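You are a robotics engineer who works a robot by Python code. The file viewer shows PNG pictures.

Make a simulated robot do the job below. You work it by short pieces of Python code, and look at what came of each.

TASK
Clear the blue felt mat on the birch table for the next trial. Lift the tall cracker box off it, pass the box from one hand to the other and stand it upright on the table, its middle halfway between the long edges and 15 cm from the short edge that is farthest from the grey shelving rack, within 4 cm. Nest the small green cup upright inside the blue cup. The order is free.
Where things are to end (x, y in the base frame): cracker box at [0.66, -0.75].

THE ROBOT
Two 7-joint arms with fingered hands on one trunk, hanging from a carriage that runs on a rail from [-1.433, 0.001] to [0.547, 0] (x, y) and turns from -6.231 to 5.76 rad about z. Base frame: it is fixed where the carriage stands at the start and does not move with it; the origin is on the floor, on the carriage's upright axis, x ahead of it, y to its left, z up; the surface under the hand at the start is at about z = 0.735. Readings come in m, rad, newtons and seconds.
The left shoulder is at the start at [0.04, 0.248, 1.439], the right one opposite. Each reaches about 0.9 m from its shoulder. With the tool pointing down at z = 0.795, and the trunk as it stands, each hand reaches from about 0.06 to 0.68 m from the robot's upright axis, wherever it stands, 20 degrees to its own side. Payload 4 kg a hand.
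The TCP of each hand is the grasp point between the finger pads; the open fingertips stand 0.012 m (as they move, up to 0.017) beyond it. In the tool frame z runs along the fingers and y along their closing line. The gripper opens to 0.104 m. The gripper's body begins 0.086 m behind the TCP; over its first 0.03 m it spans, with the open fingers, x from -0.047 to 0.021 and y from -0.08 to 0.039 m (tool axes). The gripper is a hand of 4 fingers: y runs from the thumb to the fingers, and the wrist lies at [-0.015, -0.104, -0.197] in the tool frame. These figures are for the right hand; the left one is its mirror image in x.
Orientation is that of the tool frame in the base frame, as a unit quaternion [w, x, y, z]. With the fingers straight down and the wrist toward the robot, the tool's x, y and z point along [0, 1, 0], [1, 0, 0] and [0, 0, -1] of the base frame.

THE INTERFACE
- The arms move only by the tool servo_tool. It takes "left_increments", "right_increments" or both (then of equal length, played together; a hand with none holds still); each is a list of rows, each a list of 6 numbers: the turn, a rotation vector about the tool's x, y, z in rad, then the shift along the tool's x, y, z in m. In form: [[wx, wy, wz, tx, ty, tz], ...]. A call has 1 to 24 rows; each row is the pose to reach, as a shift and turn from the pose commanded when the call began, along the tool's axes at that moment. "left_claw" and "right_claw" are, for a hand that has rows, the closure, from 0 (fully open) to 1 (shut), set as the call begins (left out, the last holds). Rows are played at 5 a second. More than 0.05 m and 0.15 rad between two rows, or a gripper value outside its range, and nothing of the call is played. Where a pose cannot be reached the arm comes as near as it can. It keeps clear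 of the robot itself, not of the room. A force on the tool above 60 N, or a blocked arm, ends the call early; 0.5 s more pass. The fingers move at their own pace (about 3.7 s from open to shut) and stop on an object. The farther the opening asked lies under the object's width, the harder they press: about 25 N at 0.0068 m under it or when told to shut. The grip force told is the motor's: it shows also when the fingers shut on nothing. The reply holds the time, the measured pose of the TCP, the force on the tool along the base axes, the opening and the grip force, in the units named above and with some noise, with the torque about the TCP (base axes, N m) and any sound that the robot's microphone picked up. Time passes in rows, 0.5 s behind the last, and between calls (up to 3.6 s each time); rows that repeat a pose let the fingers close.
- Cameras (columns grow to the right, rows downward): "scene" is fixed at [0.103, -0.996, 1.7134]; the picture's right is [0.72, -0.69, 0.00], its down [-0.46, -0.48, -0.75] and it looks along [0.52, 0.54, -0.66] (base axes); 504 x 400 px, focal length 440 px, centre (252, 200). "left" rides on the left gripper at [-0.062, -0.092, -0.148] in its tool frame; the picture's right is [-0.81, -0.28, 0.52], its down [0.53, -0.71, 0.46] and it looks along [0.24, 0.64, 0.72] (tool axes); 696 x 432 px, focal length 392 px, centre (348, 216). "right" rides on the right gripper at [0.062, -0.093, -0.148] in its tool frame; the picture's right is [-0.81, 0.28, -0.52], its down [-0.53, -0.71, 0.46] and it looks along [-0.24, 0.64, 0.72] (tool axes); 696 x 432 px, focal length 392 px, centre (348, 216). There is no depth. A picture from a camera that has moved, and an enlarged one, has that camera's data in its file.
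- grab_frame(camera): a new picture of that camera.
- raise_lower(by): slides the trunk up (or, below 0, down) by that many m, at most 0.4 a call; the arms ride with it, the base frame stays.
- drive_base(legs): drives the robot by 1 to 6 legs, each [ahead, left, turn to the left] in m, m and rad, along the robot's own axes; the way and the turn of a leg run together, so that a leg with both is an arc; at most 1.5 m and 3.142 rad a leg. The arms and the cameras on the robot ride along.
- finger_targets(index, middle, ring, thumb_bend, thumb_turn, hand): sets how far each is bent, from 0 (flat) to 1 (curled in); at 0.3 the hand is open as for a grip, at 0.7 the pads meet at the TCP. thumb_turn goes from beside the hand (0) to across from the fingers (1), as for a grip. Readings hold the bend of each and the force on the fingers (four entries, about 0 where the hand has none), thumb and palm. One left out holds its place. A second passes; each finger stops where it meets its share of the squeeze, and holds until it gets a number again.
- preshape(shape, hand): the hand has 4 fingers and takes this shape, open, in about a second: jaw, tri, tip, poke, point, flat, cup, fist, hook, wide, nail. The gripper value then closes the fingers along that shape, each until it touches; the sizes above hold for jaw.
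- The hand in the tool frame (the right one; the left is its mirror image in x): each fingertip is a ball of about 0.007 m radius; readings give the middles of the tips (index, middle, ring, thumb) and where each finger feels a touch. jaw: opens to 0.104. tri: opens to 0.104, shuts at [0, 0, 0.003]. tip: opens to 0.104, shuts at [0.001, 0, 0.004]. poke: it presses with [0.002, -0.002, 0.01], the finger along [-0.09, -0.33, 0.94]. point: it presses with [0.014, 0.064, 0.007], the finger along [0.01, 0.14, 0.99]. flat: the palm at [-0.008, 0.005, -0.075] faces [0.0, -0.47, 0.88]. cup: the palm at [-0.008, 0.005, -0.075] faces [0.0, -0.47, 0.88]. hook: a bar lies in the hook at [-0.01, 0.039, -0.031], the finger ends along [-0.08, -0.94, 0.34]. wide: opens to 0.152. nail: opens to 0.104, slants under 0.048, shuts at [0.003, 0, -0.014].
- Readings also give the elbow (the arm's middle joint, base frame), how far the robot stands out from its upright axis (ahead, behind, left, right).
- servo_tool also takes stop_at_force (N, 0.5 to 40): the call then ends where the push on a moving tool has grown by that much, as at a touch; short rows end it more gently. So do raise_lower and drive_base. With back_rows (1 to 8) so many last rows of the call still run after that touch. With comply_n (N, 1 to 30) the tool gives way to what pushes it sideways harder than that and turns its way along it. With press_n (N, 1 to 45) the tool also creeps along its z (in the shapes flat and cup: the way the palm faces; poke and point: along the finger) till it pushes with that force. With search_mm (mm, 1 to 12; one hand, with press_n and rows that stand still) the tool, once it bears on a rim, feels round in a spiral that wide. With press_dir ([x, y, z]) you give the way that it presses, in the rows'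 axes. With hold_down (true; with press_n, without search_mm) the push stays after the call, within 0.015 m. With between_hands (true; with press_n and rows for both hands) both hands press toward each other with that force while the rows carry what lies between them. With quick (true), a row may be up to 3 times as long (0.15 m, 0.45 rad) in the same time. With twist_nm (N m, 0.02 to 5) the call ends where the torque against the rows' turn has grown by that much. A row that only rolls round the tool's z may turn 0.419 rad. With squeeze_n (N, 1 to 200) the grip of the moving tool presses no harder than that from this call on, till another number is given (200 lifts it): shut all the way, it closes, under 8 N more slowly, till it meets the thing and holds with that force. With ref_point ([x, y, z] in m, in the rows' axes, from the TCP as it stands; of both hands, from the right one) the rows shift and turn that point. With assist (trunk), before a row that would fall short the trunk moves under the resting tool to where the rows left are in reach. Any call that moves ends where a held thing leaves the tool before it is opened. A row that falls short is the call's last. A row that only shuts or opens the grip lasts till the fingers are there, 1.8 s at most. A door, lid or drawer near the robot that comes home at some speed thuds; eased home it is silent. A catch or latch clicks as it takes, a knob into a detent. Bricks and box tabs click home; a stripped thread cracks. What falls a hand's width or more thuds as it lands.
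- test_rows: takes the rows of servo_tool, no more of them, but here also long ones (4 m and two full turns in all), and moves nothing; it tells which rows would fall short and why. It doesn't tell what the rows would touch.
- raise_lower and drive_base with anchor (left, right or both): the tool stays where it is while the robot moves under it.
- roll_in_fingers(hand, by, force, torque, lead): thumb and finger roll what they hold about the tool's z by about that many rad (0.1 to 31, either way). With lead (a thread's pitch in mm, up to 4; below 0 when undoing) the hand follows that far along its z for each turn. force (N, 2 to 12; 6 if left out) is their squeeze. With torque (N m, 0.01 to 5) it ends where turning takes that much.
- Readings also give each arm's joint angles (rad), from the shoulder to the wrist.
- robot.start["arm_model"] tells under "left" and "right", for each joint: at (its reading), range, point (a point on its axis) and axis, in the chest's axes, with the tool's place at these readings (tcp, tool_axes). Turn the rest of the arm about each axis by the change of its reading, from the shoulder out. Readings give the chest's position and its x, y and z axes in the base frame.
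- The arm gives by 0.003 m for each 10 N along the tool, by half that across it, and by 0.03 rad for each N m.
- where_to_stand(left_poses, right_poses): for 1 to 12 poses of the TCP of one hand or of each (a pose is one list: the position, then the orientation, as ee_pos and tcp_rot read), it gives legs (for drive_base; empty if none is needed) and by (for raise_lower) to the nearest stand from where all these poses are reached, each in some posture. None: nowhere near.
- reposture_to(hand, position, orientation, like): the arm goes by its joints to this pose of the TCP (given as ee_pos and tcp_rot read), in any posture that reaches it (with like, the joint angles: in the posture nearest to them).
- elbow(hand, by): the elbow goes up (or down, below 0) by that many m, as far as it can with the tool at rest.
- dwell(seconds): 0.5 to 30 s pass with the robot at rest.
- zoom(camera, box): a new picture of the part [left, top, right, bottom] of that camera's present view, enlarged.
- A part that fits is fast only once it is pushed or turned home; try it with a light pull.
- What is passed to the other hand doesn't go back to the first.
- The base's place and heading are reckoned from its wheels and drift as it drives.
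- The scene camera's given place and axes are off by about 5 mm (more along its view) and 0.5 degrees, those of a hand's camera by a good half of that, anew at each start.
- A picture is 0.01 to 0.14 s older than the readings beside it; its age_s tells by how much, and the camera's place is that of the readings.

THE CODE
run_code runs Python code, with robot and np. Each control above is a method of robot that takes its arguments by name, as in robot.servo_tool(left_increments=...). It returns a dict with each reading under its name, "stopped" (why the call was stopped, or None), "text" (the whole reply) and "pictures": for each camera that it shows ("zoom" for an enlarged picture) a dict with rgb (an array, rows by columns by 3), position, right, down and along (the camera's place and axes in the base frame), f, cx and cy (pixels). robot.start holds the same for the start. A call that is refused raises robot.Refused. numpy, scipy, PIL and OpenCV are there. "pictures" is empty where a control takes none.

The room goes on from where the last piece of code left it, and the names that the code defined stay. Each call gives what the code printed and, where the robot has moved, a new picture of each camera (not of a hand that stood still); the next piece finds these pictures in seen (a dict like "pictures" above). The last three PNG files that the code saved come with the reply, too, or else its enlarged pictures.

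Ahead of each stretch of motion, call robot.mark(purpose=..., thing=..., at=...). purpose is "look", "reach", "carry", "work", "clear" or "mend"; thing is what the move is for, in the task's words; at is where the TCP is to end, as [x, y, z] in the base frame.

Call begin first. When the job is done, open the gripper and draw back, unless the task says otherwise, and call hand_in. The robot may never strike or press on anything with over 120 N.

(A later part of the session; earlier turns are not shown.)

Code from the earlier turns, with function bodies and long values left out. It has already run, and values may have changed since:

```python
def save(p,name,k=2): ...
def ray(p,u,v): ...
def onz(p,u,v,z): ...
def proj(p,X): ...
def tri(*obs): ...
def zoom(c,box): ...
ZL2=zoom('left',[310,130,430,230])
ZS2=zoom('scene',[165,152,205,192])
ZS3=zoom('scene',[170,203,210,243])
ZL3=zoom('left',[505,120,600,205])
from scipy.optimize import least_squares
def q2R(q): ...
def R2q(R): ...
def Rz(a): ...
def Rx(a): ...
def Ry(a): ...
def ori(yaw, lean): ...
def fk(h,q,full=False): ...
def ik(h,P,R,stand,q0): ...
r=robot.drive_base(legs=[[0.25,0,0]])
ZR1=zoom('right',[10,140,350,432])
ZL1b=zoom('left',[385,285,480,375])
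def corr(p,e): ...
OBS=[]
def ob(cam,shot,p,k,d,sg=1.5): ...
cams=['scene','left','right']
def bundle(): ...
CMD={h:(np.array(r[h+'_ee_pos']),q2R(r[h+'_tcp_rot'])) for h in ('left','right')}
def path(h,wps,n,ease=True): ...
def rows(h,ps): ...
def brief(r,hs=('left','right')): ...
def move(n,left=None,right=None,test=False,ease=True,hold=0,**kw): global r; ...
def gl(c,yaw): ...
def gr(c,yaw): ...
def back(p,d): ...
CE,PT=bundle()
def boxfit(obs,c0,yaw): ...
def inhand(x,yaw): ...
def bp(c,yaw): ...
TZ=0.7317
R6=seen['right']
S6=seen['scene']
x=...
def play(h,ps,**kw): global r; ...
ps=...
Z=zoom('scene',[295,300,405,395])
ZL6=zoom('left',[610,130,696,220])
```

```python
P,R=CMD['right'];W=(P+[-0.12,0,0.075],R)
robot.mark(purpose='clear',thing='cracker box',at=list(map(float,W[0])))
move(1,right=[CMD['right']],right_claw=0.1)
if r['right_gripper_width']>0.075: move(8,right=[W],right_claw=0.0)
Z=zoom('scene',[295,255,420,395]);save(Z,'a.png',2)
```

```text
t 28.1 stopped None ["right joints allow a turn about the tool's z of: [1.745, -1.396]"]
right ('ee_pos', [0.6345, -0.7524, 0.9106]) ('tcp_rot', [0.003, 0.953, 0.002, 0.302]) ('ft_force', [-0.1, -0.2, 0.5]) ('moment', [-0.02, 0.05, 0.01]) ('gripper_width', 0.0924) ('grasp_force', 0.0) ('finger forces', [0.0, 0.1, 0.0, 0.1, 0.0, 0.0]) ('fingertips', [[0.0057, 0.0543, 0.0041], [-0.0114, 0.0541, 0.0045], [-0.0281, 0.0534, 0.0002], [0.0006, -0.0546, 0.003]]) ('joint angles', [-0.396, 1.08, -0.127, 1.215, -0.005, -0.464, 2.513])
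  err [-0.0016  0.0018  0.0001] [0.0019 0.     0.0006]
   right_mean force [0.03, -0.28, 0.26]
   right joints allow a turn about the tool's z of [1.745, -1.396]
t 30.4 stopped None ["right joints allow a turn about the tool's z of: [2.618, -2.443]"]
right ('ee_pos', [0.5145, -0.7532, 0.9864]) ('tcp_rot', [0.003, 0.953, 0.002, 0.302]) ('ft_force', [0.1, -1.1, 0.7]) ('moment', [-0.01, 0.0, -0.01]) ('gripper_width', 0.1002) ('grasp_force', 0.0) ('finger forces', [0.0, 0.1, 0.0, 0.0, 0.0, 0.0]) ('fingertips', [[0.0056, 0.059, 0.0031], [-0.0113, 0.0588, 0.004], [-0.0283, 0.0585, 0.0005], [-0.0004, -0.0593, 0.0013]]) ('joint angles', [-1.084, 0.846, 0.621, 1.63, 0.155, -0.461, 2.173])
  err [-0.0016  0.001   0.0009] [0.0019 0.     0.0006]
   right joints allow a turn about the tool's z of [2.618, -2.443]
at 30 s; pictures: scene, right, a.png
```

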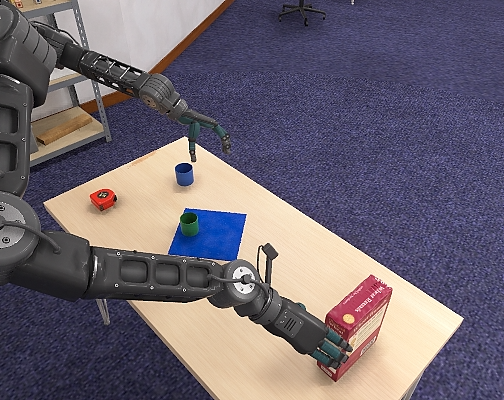

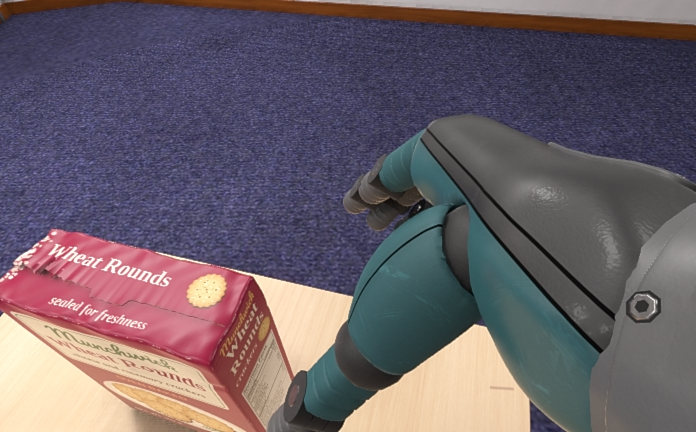

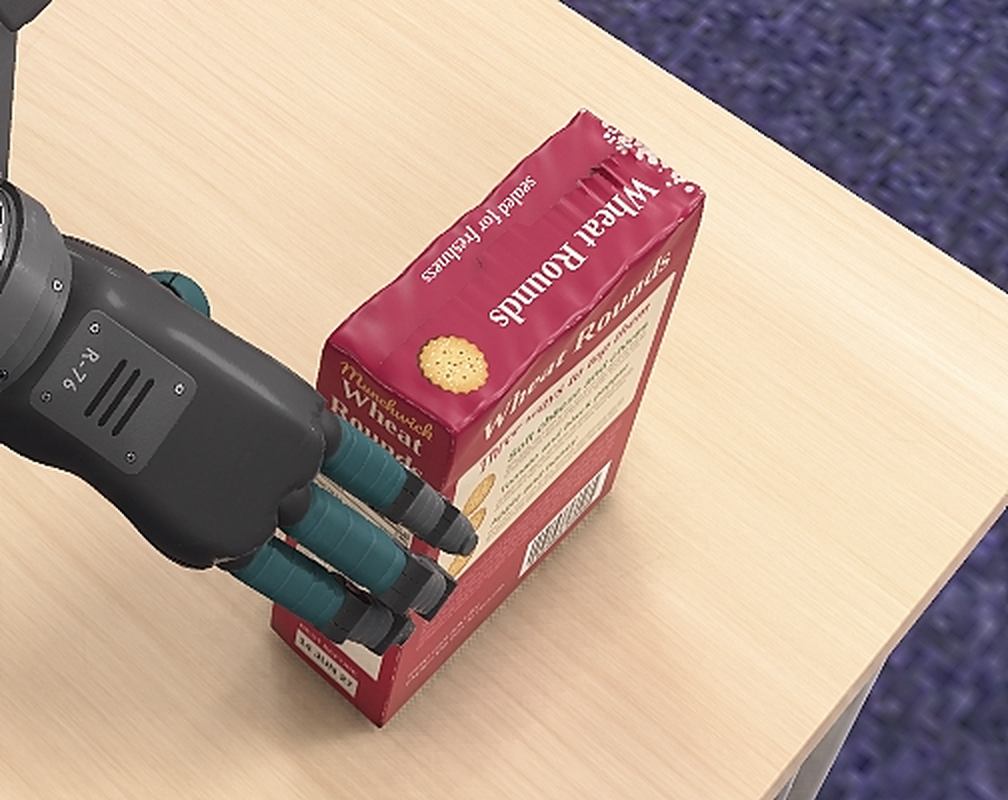

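```python
x=boxfit([('right',seen['right'],dict(cr=(207,290),BTR=(251,276),FTR=(210,364),BTL=(54,229))),('scene',Z,dict(cr=(226.5,182),dot=(291.5,57.5),BTL=(352.5,95),BBR=(190,363),FBR=(136,313.5)))],[0.658,-0.749,0.94],-90)
TH=np.linspace(0,2*np.pi,721)
def circ(c,rad,R=np.eye(3)): return np.array(c)+(rad*np.c_[np.cos(TH),np.sin(TH),0*TH])@R.T
def cres(p,c,rad,pts,k=1,R=np.eye(3)):
    C=proj(p,circ(c,rad,R));o=[];sc=np.linalg.norm(np.array(c)-p['position'])/p['f']*1000
    for uv in np.array(pts,float)/k:
        i=np.argmin(((C[:-1]-uv)**2).sum(1));t=C[i+1]-C[i];t/=np.linalg.norm(t);d=uv-C[i];o.append((d[0]*t[1]-d[1]*t[0])*sc)
    return np.array(o)
def cupfit(views,c0,z0):
    for cam,p,k,rim,base in views:
        pc=corr(p,CE[cam])
        q=least_squares(lambda x:np.r_[cres(pc,x[:3],x[3],rim,k),cres(pc,[x[0],x[1],z0],x[3],base,k)],np.r_[c0,0.03],diff_step=1e-4);print(cam,q.x,'h',round(q.x[2]-z0,4),np.round(q.fun,2))
cupfit([('left',ZL1b,1,[(176,200),(313,52),(438,190),(300,331)],[(511,250),(400,375)]),('left',ZL2,1,[(215,222),(323,118),(374,170),(265,273)],[(443,255),(350,349)]),('scene',ZS2,2,[(298,337),(497,213),(662,305),(462,430)],[(497,686)])],PT['b'],TZ)
cupfit([('left',ZL3,1,[(200,187),(362,62),(476,142),(315,268)],[(350,385)]),('right',ZR1,2,[(132,483),(245,390),(337,463),(222,556)],[(218,592)]),('scene',ZS3,2,[(298,318),(497,181),(658,287),(460,424)],[(497,670)])],PT['g'],0.734)
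ZS4=zoom('scene',[170,203,210,243]);save(ZS4,'a.png')
RC=ori(-35,0)
move(10,left=[([0.635,-0.1535,0.825],RC)],test=True)
```

```text
rot deg [-0.7272 -0.0864 -0.9265] top [ 0.6582 -0.749   0.9425] res [ 0.1  0.4  2.5  0.4  0.2  1.   0.5  1.2  2.4 -1.4  1.4 -2.7  0.7 -0.7
 -0.8 -0.   0.2  1.2]
left [0.7817 0.0635 0.7864 0.0318] h 0.0547 [ 0.04 -0.03  0.04 -0.04 -0.01  0.01]
left [0.7839 0.063  0.7873 0.0319] h 0.0556 [-0.04  0.03 -0.22  0.21  0.2  -0.18]
scene [0.7811 0.0647 0.7888 0.0318] h 0.0571 [-0.02  0.03 -0.02  0.03 -0.  ]
left [ 0.6396 -0.1547  0.7863  0.0278] h 0.0523 [-0.05  0.06 -0.04  0.06  0.  ]
right [ 0.6372 -0.1527  0.7845  0.0279] h 0.0505 [ 0.07 -0.09  0.07 -0.09  0.  ]
scene [ 0.638  -0.1502  0.7871  0.0275] h 0.0531 [-0.11  0.16 -0.11  0.15 -0.  ]
every row is in reach
left fingertips at the last pose, as now bent (base frame): [[0.672, -0.187, 0.821], [0.683, -0.174, 0.821], [0.693, -0.16, 0.825], [0.594, -0.125, 0.822]]
at 30 s; pictures: scene, a.png
```

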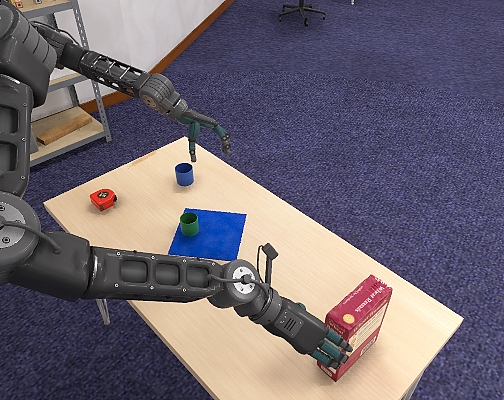

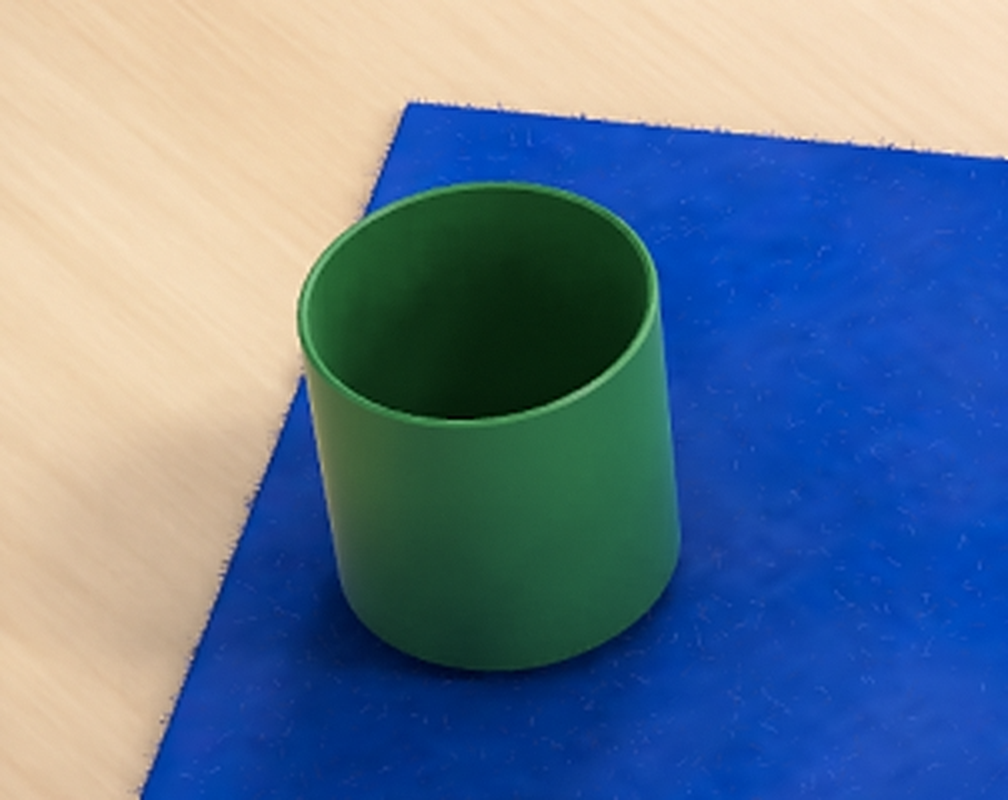

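```python
robot.mark(purpose='reach',thing='small green cup',at=[0.635,-0.1535,0.785])
r=robot.preshape(shape='tri',hand='left');brief(r,('left',))
move(11,left=[([0.6355,-0.1535,0.825],RC)],left_claw=0.22)
L7=r['pictures']['left']
print(proj(corr(L7,CE['left']),PT['g']),proj(corr(L7,CE['left']),PT['b']))
ZL7=zoom('left',[300,220,500,432]);save(ZL7,'a.png',2)
ZS7=zoom('scene',[160,180,220,245]);save(ZS7,'b.png',2)
```

```text
t 31.3 stopped None []
left ('ee_pos', [0.7206, -0.1742, 0.9987]) ('tcp_rot', [0.149, 0.791, 0.554, -0.212]) ('ft_force', [-0.1, -0.1, -0.5]) ('moment', [0.0, -0.01, 0.01]) ('gripper_width', 0.1032) ('grasp_force', 0.1) ('finger forces', [0.0, 0.0, 0.0, 0.1, 0.0, 0.0]) ('fingertips', [[-0.0075, 0.0575, 0.003], [0.0085, 0.058, 0.0034], [0.0253, -0.0069, -0.0542], [-0.0002, -0.0589, 0.0024]]) ('joint angles', [0.833, 0.215, -1.452, 1.47, 0.501, -0.698, 1.269])
  err [-0.0003  0.0009  0.0007] [-0.0009 -0.0005  0.0005]
t 34.0 stopped None ["left joints allow a turn about the tool's z of: [0.698, -0.698]"]
left ('ee_pos', [0.6359, -0.1548, 0.8256]) ('tcp_rot', [0.002, 0.888, 0.46, -0.002]) ('ft_force', [0.7, 0.3, 1.5]) ('moment', [0.02, 0.02, -0.02]) ('gripper_width', 0.0735) ('grasp_force', 0.0) ('finger forces', [0.1, 0.0, 0.0, 0.1, 0.1, 0.0]) ('fingertips', [[-0.008, 0.0482, 0.0051], [0.0091, 0.0413, 0.0039], [0.0256, -0.0064, -0.0574], [-0.0008, -0.0357, 0.003]]) ('joint angles', [0.682, 0.023, -1.726, 1.185, 0.093, -0.789, 1.185])
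  err [ 0.0004 -0.0013  0.0006] [-0.0054  0.0017 -0.004 ]
   left joints allow a turn about the tool's z of [0.698, -0.698]
Traceback (most recent call last):
  File "code24", line 5, in <module>
    L7=r['pictures']['left']
       ~~~~~~~~~~~~~^^^^^^^^
KeyError: 'left'
at 34 s; pictures: scene, left
```

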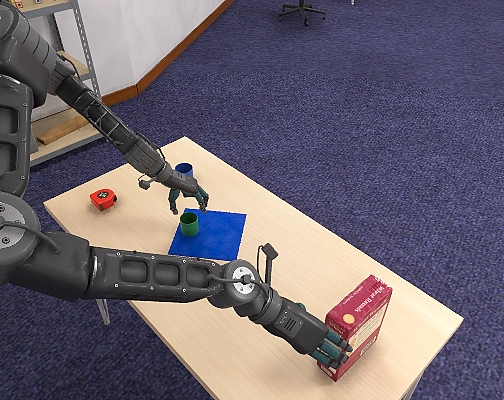

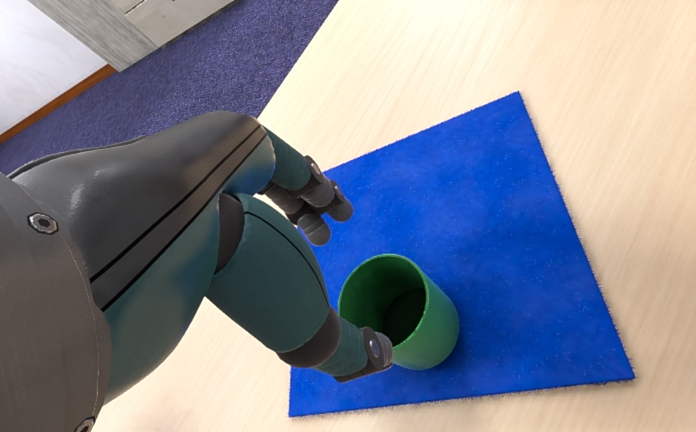

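```python
L7=seen['left']
ZL7=zoom('left',[325,240,475,385]);save(ZL7,'a.png',2)
ZS7=zoom('scene',[160,180,220,245]);save(ZS7,'b.png',2)
for n in ('mA','mB','mC','g'): print(n,proj(corr(L7,CE['left']),PT[n]))
print(robot.grab_frame(camera='left')['text'])
```

```text
mA [632.053  381.8465]
mB [288.0443 420.5989]
mC [516.0287  95.012 ]
g [379.9392 305.6097]
taken
at 34 s; pictures: a.png, b.png
```

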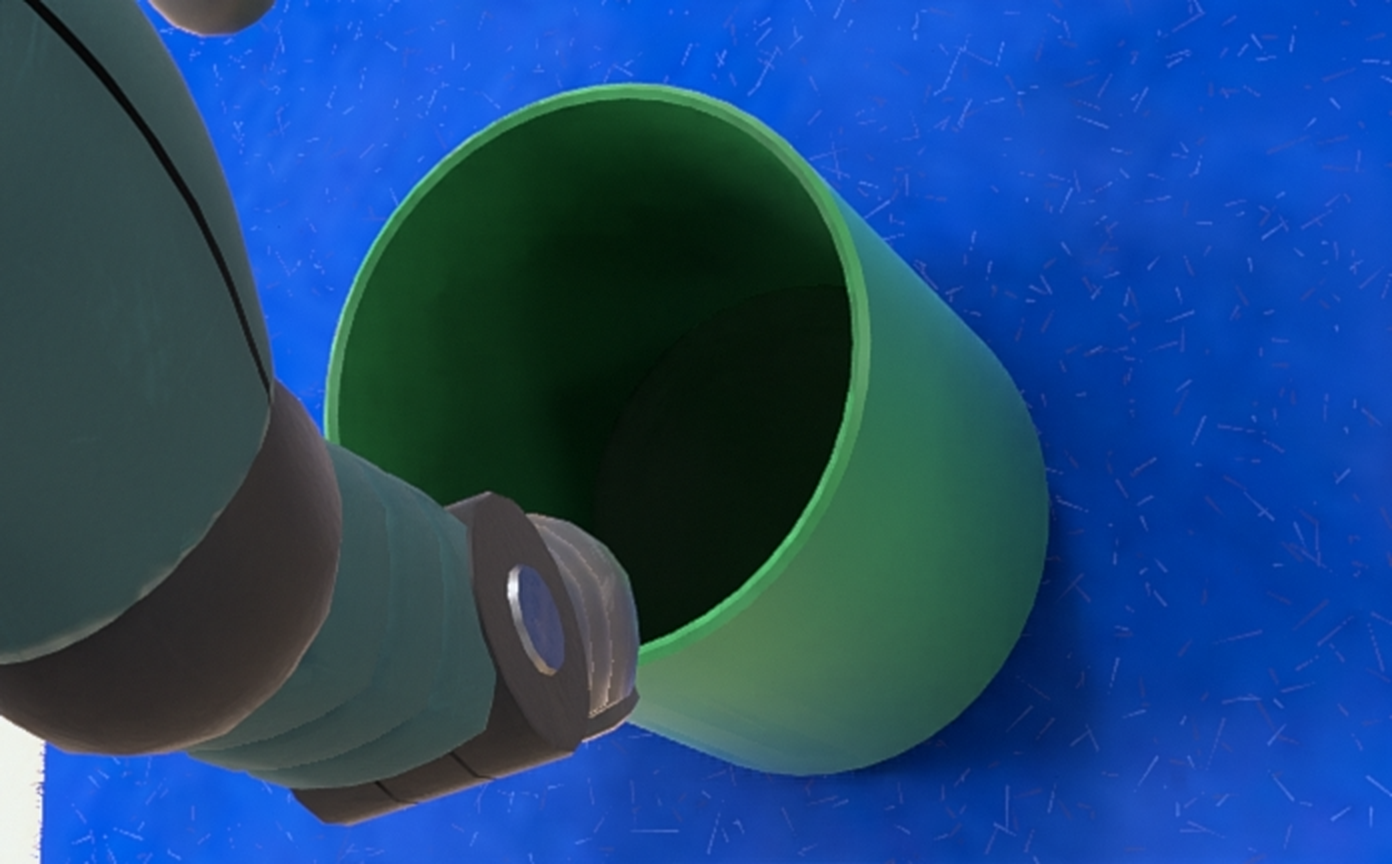

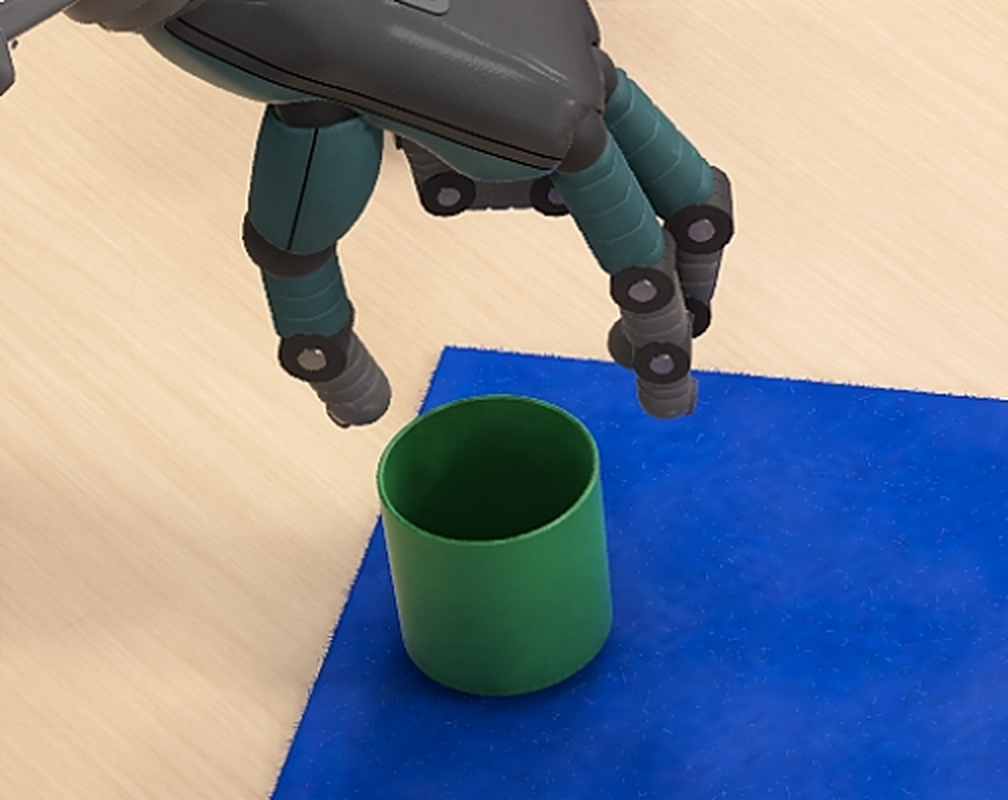

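```python
ob('left','L7',L7,1,dict(mA=(635,378.5),mB=(289,417),mC=(519,91.5)),1.0)
CIR=[('b','left','L1',ZL1b,1,[(176,200),(313,52),(438,190),(300,331)],[(511,250),(400,375)]),('b','left','L0',ZL2,1,[(215,222),(323,118),(374,170),(265,273)],[(443,255),(350,349)]),('b','scene','S',ZS2,2,[(298,337),(497,213),(662,305),(462,430)],[(497,686)]),
('g','left','L0',ZL3,1,[(200,187),(362,62),(476,142),(315,268)],[(350,385)]),('g','right','R1',ZR1,2,[(132,483),(245,390),(337,463),(222,556)],[(218,592)]),('g','scene','S',ZS3,2,[(298,318),(497,181),(658,287),(460,424)],[(497,670)]),
('g','left','L7',ZL7,2,[(324,420),(635,83),(871,335),(645,662)],[(1049,510),(812,775)])]
def tipw(r,i,h='left'): return np.array(r[h+'_ee_pos'])+q2R(r[h+'_tcp_rot'])@np.array(r[h+'_fingertips'][i])
KN=[('scene','S',ZS7,tipw(r,3),(180.5,199),3),('scene','S',ZS7,tipw(r,0),(333,195),3)]
def bundle2():
    O=[o for o in OBS if o[0] not in 'gb']
    names=sorted({o[0] for o in O});shots=sorted({o[2] for o in O}|{c[2] for c in CIR})
    X0=np.array([PT[n] for n in names]);m=18+6*len(shots)
    def un(x): return x[:18].reshape(3,6),x[18:m].reshape(-1,6),x[m:-10].reshape(-1,3),x[-10:].reshape(2,5)
    sc=np.array([[.009]*3+[.005,.005,.008],[.005]*3+[.003,.003,.004],[.005]*3+[.003,.003,.004]]);ss=np.array([.002]*3+[.0008]*3)
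    def f(x):
        E,S,X,C=un(x);res=[(E/sc).ravel(),(S/ss).ravel(),S[shots.index('S')]/ss*30]
        cc=lambda c,sh,p:corr(p,E[cams.index(c)]+S[shots.index(sh)])
        for n,c,sh,p,u,v,sg in O: res.append((proj(cc(c,sh,p),X[names.index(n)])-[u,v])/sg)
        for c,sh,p,P,uv,sg in KN: res.append((proj(cc(c,sh,p),P)-uv)/sg)
        zz=np.array([X[names.index(n)][2] for n in ('mA','mB','mC','FBR','FBL')]);res.append((zz-zz.mean())/0.001)
        for n,c,sh,p,k,rim,base in CIR:
            y=C['gb'.index(n)];pc=cc(c,sh,p);res.append(cres(pc,y[:3],y[3],rim,k)/0.3)
            if base: res.append(cres(pc,[y[0],y[1],zz.mean()-(0.002 if n=='b' else 0)],y[4],base,k)/0.6)
        return np.concatenate(res)
    q=least_squares(f,np.r_[np.zeros(m),X0.ravel(),PT['g'],.0275,.026,PT['b'],.0317,.03],max_nfev=15);E,S,X,C=un(q.x)
    sd=un(np.sqrt(np.diag(np.linalg.inv(q.jac.T@q.jac))))
    print('cost',q.cost,len(q.fun)-len(q.x));print(E);print(C);print(sd[3]);print('mat z',X[names.index('mB')][2]);print(dict(zip(shots,S)))
    return dict(zip(cams,E)),C
CE,CU=bundle2()
```

```text
cost 31.099915729463063 106
[[ 0.0047 -0.0017  0.0008 -0.0007 -0.0014 -0.0057]
 [-0.0032  0.0018 -0.0066  0.0005  0.0026 -0.0078]
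 [ 0.0004  0.0034  0.0004  0.0025 -0.0006  0.0014]]
[[ 0.6337 -0.1537  0.7933  0.0274  0.0258]
 [ 0.7767  0.0616  0.7934  0.0315  0.0304]]
[[0.0012 0.0012 0.0015 0.0001 0.0004]
 [0.0016 0.0016 0.0017 0.0001 0.0006]]
mat z 0.7371929962965545
{'L0': array([ 0.0001, -0.    , -0.0002,  0.0001,  0.    ,  0.    ]), 'L1': array([ 0.0004,  0.0001,  0.    , -0.    , -0.0002, -0.0003]), 'L2': array([-0.0006,  0.0008, -0.0002,  0.0002, -0.0002, -0.0003]), 'L7': array([-0.0005, -0.0006, -0.0007, -0.0003,  0.0005,  0.0003]), 'R0': array([ 0.0004, -0.0002,  0.0002, -0.    , -0.0001,  0.    ]), 'R1': array([ 0.0004,  0.0008, -0.0001,  0.0003, -0.0003,  0.0001]), 'R2': array([-0.0008, -0.0001, -0.0001, -0.0001,  0.0004, -0.0001]), 'S': array([ 0., -0.,  0., -0., -0., -0.])}
at 34 s; pictures: none, as the robot has not moved
```

```python
G=(np.array([0.634,-0.1535,0.786])-0.003*RC[:,1],RC)
robot.mark(purpose='reach',thing='small green cup',at=list(map(float,G[0])))
move(5,left=[G],left_claw=0.17)
if not r['stopped'] and max(r['left_finger forces'])<0.6:
    move(1,left=[G],left_claw=1.0,squeeze_n=6)
ZL8=zoom('left',[260,170,460,400]);save(ZL8,'a.png',2)
ZS8=zoom('scene',[160,180,220,245]);save(ZS8,'b.png',2)
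```

```text
t 35.8 stopped None ["left joints allow a turn about the tool's z of: [0.524, -0.524]"]
left ('ee_pos', [0.6332, -0.1518, 0.7857]) ('tcp_rot', [-0.001, 0.888, 0.46, 0.001]) ('ft_force', [0.3, 0.3, 0.7]) ('moment', [-0.01, 0.0, -0.01]) ('gripper_width', 0.0873) ('grasp_force', 0.1) ('finger forces', [0.1, 0.0, 0.0, 0.0, 0.1, 0.0]) ('fingertips', [[-0.0096, 0.05, 0.0038], [0.0092, 0.0507, 0.0041], [0.0253, -0.0071, -0.0554], [0.0001, -0.0512, 0.0026]]) ('joint angles', [0.62, -0.037, -1.726, 1.014, 0.021, -0.693, 1.213])
  err [ 0.0017 -0.     -0.0003] [ 0.0027 -0.0009 -0.004 ]
   left joints allow a turn about the tool's z of [0.524, -0.524]
t 38.2 stopped None ["left joints allow a turn about the tool's z of: [0.524, -0.524]"]
left ('ee_pos', [0.6333, -0.1529, 0.7864]) ('tcp_rot', [-0.001, 0.888, 0.46, 0.001]) ('ft_force', [0.7, -0.4, 0.4]) ('moment', [0.04, 0.0, -0.01]) ('gripper_width', 0.0476) ('grasp_force', 5.9) ('finger forces', [2.9, 3.0, 0.0, 0.1, 5.6, 0.0]) ('fingertips', [[-0.0085, 0.0299, 0.0044], [0.0091, 0.0279, 0.0042], [0.0248, -0.0063, -0.0602], [-0.0002, -0.035, 0.0037]]) ('joint angles', [0.62, -0.037, -1.726, 1.014, 0.021, -0.693, 1.213])
  err [ 0.0018 -0.0011  0.0004] [ 0.0027 -0.0009 -0.004 ]
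   left_mean force [-0.04, 0.18, 0.02]
   left_touch [[-0.0077, 0.0251, 0.0046], [0.0066, 0.0233, 0.0044], None, [0.0003, -0.0294, 0.0024]]
   left joints allow a turn about the tool's z of [0.524, -0.524]
at 38 s; pictures: scene, left, a.png, b.png
```

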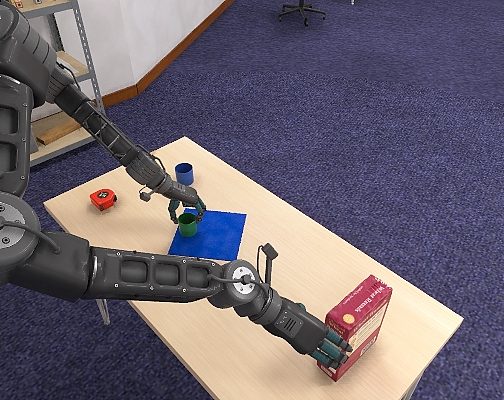

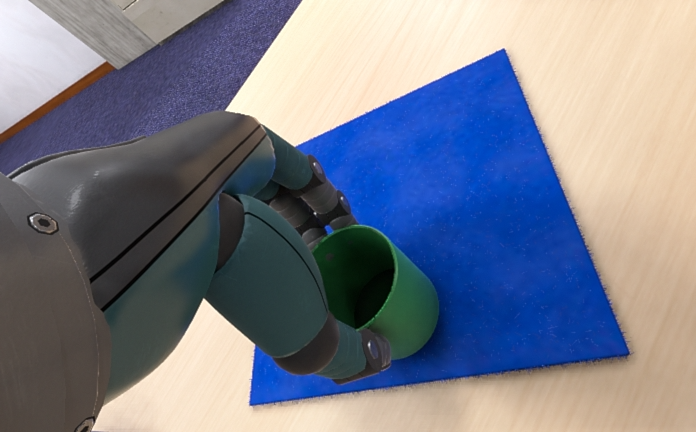

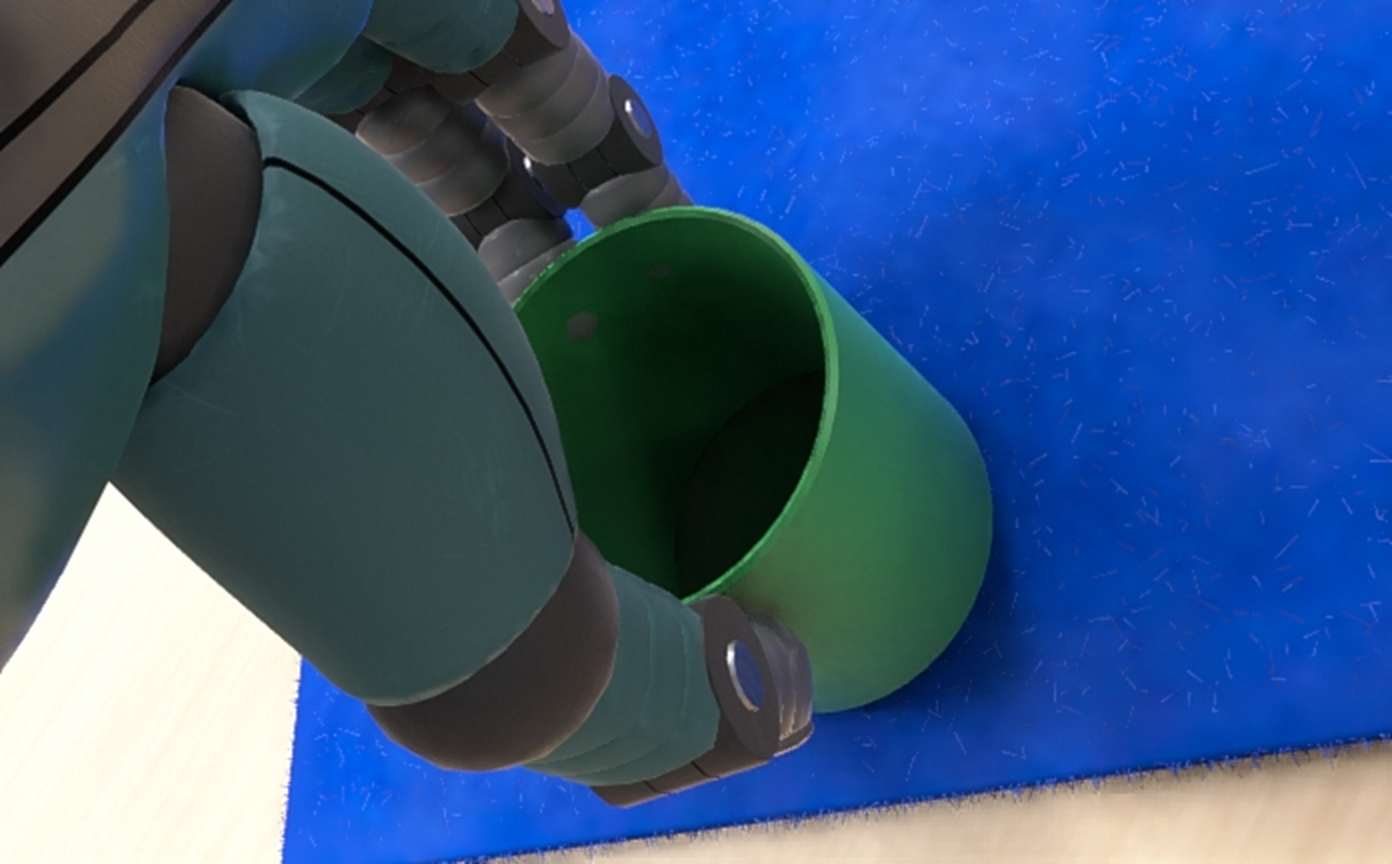

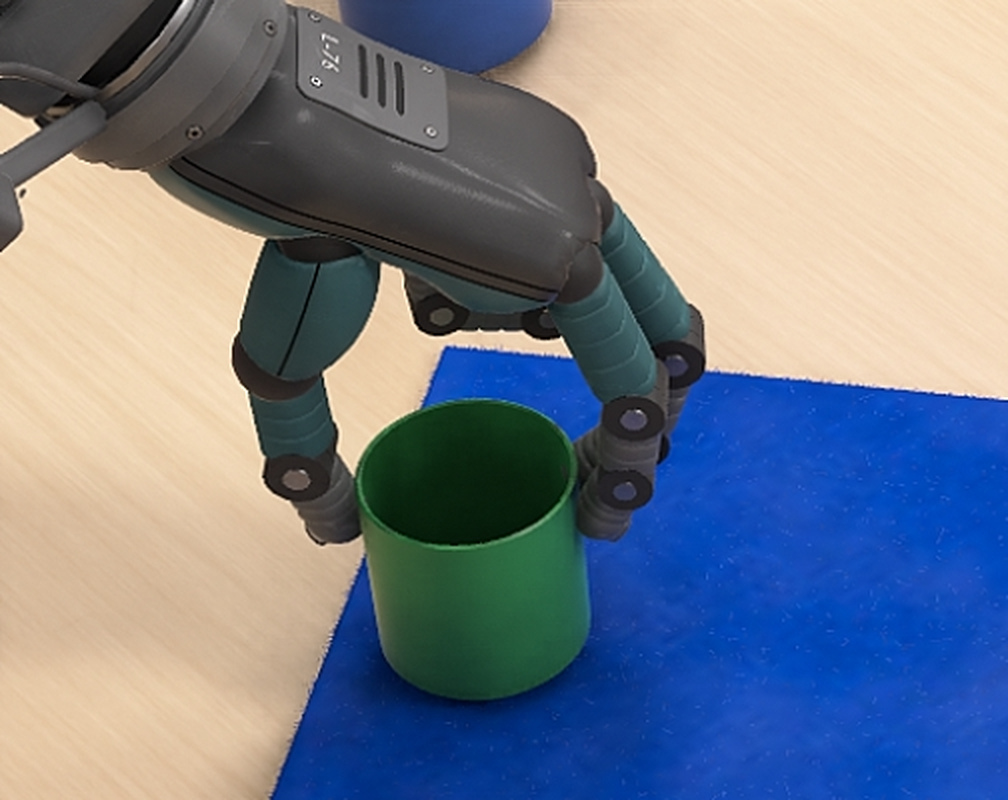

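```python
L8=seen['left'];r8=r
ob('left','L8',L8,1,dict(mA=(629.5,354),mB=(249,405.5),mC=(504,48.5)),1.0)
T=np.array([0.777,0.0615,0.858])+0.003*RC[:,1]
robot.mark(purpose='carry',thing='small green cup',at=[float(T[0]),float(T[1]),0.808])
move(14,left=[([0.642,-0.139,0.83],RC),([0.735,-0.004,0.868],RC),(T,RC)])
ZL9=zoom('left',[300,210,500,420]);save(ZL9,'a.png',2)
ZS9=zoom('scene',[155,130,215,195]);save(ZS9,'b.png',2)
```

```text
t 41.7 stopped None ["left joints allow a turn about the tool's z of: [0.175, -2.094]"]
left ('ee_pos', [0.7805, 0.0597, 0.8587]) ('tcp_rot', [-0.001, 0.888, 0.46, 0.001]) ('ft_force', [0.5, -0.2, -0.1]) ('moment', [-0.02, 0.03, -0.01]) ('gripper_width', 0.0476) ('grasp_force', 5.8) ('finger forces', [2.4, 3.1, 0.0, 0.1, 5.7, 0.1]) ('fingertips', [[-0.0091, 0.0292, 0.004], [0.0091, 0.0279, 0.0042], [0.025, -0.0034, -0.0664], [0.0003, -0.0357, 0.0027]]) ('joint angles', [0.925, 0.466, -1.731, 1.299, 0.506, -0.478, 0.843])
  err [ 0.001  -0.0001  0.0007] [ 0.0027 -0.0009 -0.004 ]
   left_touch [[-0.0073, 0.0249, 0.004], [0.0067, 0.0231, 0.0045], None, [0.001, -0.0291, 0.0033]]
   left joints allow a turn about the tool's z of [0.175, -2.094]
at 42 s; pictures: scene, left, a.png, b.png
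```

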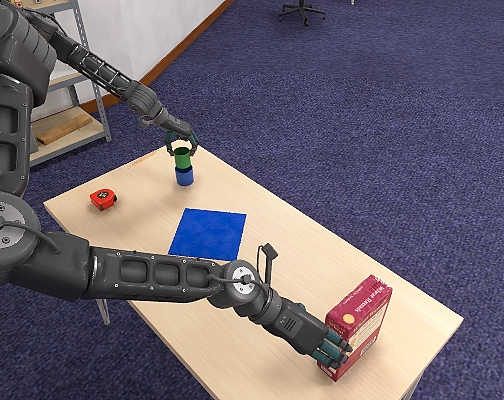

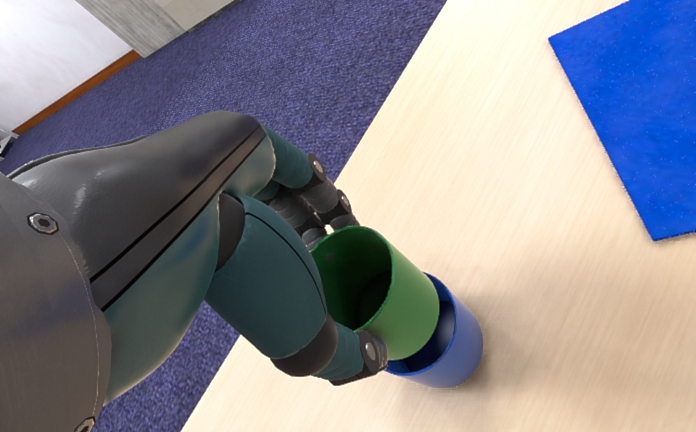

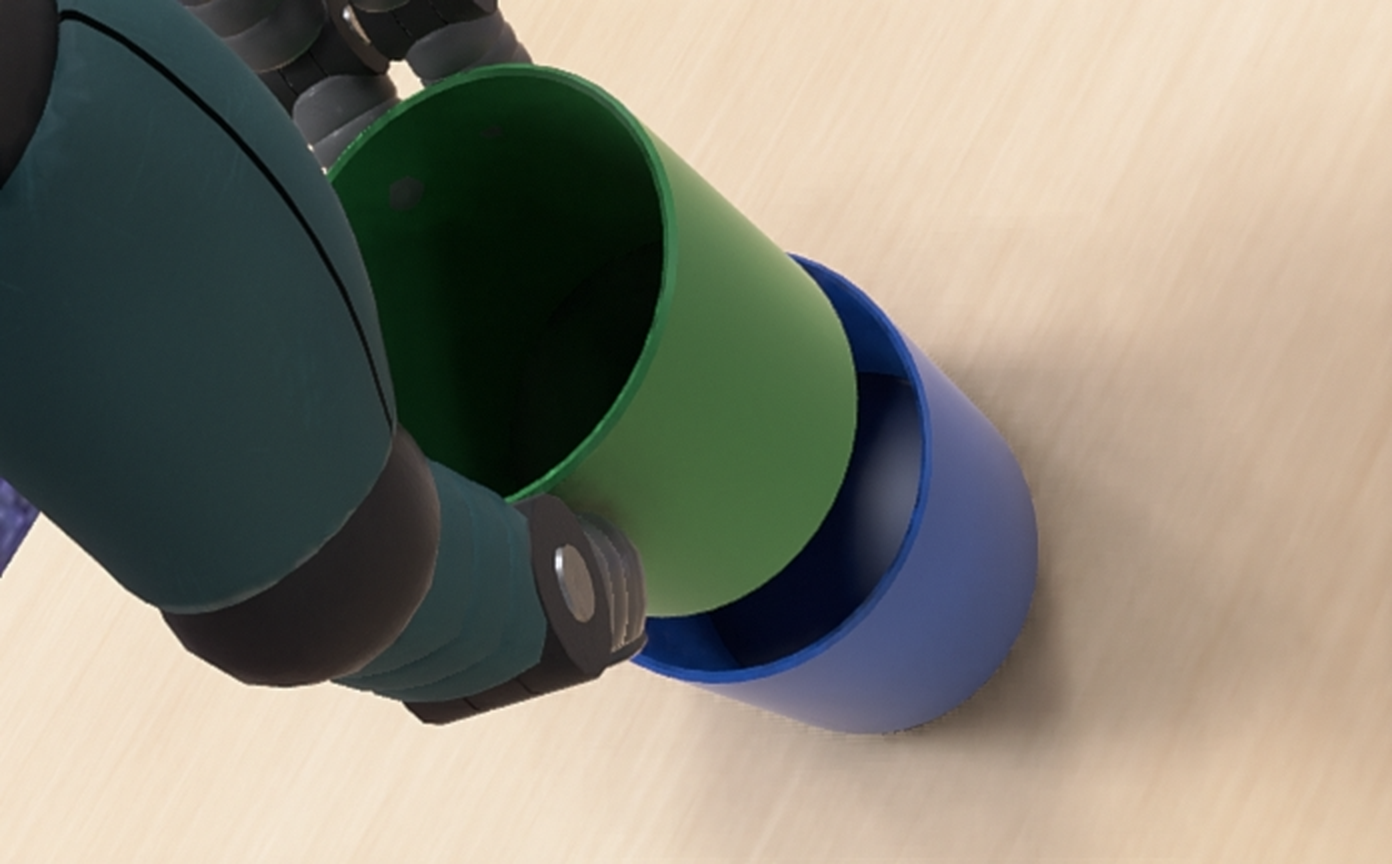

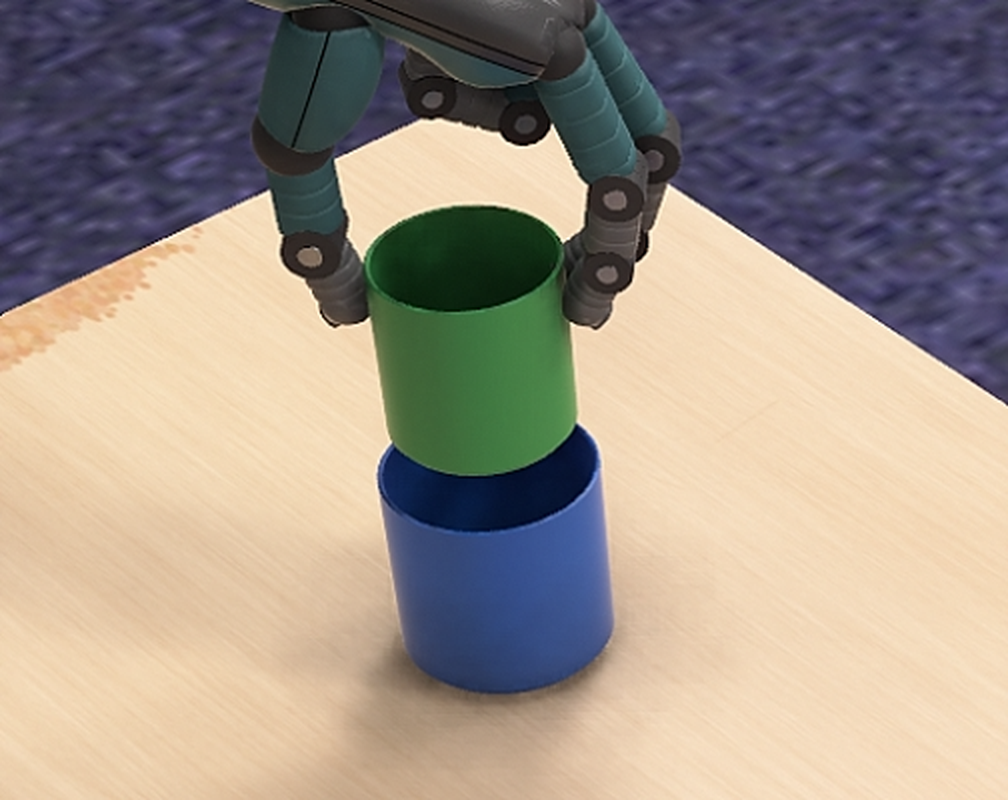

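```python
L9=seen['left']
ob('left','L9',L9,1,dict(mB=(653,240.5)),1.0)
brim=[(800,254),(931,440),(720,683),(866,613)];bbase=[(1039,545),(880,734)]
CIR.append(('b','left','L9',ZL9,2,brim,bbase))
CE,CU=bundle2()
pl=corr(ZL9,CE['left']);psn=corr(ZS9,CE['scene'])
gr_,gb_,br_,bb_=CU[0,3],CU[0,4],CU[1,3],CU[1,4]
def cf(rad,a,b,c0):
    q=least_squares(lambda x:np.r_[cres(pl,x,rad,a,2),cres(psn,x,rad,b,2)],c0);print(q.x,np.round(q.fun,2));return q.x
GT=cf(gr_,[(525,64),(677,240),(530,496),(340,156)],[(364,266),(477,205),(568,250),(455,312)],[0.777,0.061,0.865])
GB=cf(gb_,[(857,400),(668,616),(800,554)],[(472,475),(578,412),(392,443)],[0.777,0.061,0.809])
BT=cf(br_,brim,[(377,475),(601,460),(478,533)],CU[1,:3])
print(GT-BT,GB-BT)
```

```text
cost 35.368759988744245 120
[[ 0.005  -0.0002  0.0015 -0.0021 -0.0008 -0.0078]
 [-0.0018  0.0011 -0.0065  0.0013  0.0027 -0.0087]
 [ 0.0002  0.0039  0.0012  0.003  -0.0004  0.001 ]]
[[ 0.6337 -0.1544  0.7936  0.0275  0.0257]
 [ 0.7772  0.0611  0.7936  0.0316  0.0306]]
[[0.001  0.001  0.0014 0.0001 0.0004]
 [0.0013 0.0013 0.0015 0.0001 0.0004]]
mat z 0.7368766756854682
{'L0': array([ 0.0001, -0.0002, -0.0001, -0.    ,  0.    ,  0.0002]), 'L1': array([ 0.0009, -0.0004,  0.    , -0.0002, -0.0004, -0.0002]), 'L2': array([-0.0006,  0.0009, -0.0003,  0.0003, -0.0002, -0.0003]), 'L7': array([ 0.0002, -0.0011, -0.0004, -0.0006,  0.0001,  0.0007]), 'L8': array([-0.0007, -0.0003, -0.0001, -0.0001,  0.0003, -0.0003]), 'L9': array([-0.0002,  0.0013, -0.0002,  0.0008,  0.0004, -0.0003]), 'R0': array([ 0.0003, -0.0003,  0.0002, -0.0001, -0.    ,  0.    ]), 'R1': array([ 0.0003,  0.001 , -0.    ,  0.0003, -0.0002,  0.0001]), 'R2': array([-0.0006, -0.0001, -0.    , -0.    ,  0.0002, -0.0001]), 'S': array([ 0., -0.,  0., -0., -0., -0.])}
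[0.7785 0.0608 0.8657] [-0.07  0.35  0.38 -0.04 -0.77  1.23 -0.22  0.69]
[0.7771 0.0607 0.8104] [-0.01 -0.06  0.26  0.18 -0.76 -1.02]
[0.7778 0.0613 0.7947] [-0.16  0.28  0.09  0.43 -0.47  0.28 -0.5 ]
[ 0.0007 -0.0005  0.071 ] [-0.0007 -0.0006  0.0157]
at 42 s; pictures: none, as the robot has not moved
```

```python
T2=T+[0,0.0005,0];T2[2]=0.8085
move(11,left=[(T2,RC)],stop_at_force=3)
ZLa=zoom('left',[280,190,480,410]);save(ZLa,'a.png',2)
ZSa=zoom('scene',[155,130,215,195]);save(ZSa,'b.png',2)
```

```text
t 44.4 stopped None ["left joints allow a turn about the tool's z of: [0.175, -1.745]"]
left ('ee_pos', [0.7813, 0.0609, 0.8083]) ('tcp_rot', [-0.001, 0.888, 0.46, 0.001]) ('ft_force', [-0.3, -1.4, -0.3]) ('moment', [-0.04, -0.03, -0.04]) ('gripper_width', 0.0476) ('grasp_force', 6.2) ('finger forces', [2.7, 3.0, 0.0, 0.0, 5.8, 0.0]) ('fingertips', [[-0.0093, 0.0299, 0.0038], [0.0091, 0.0279, 0.0042], [0.025, -0.0034, -0.0664], [-0.0004, -0.035, 0.0032]]) ('joint angles', [0.848, 0.368, -1.728, 1.087, 0.489, -0.365, 0.819])
  err [ 0.0018  0.0006 -0.0002] [ 0.0027 -0.0009 -0.004 ]
   left_touch [[-0.0067, 0.0252, 0.0036], [0.0065, 0.0235, 0.0045], None, [-0.0001, -0.0296, 0.0031]]
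   left joints allow a turn about the tool's z of [0.175, -1.745]
at 44 s; pictures: scene, left, a.png, b.png
```

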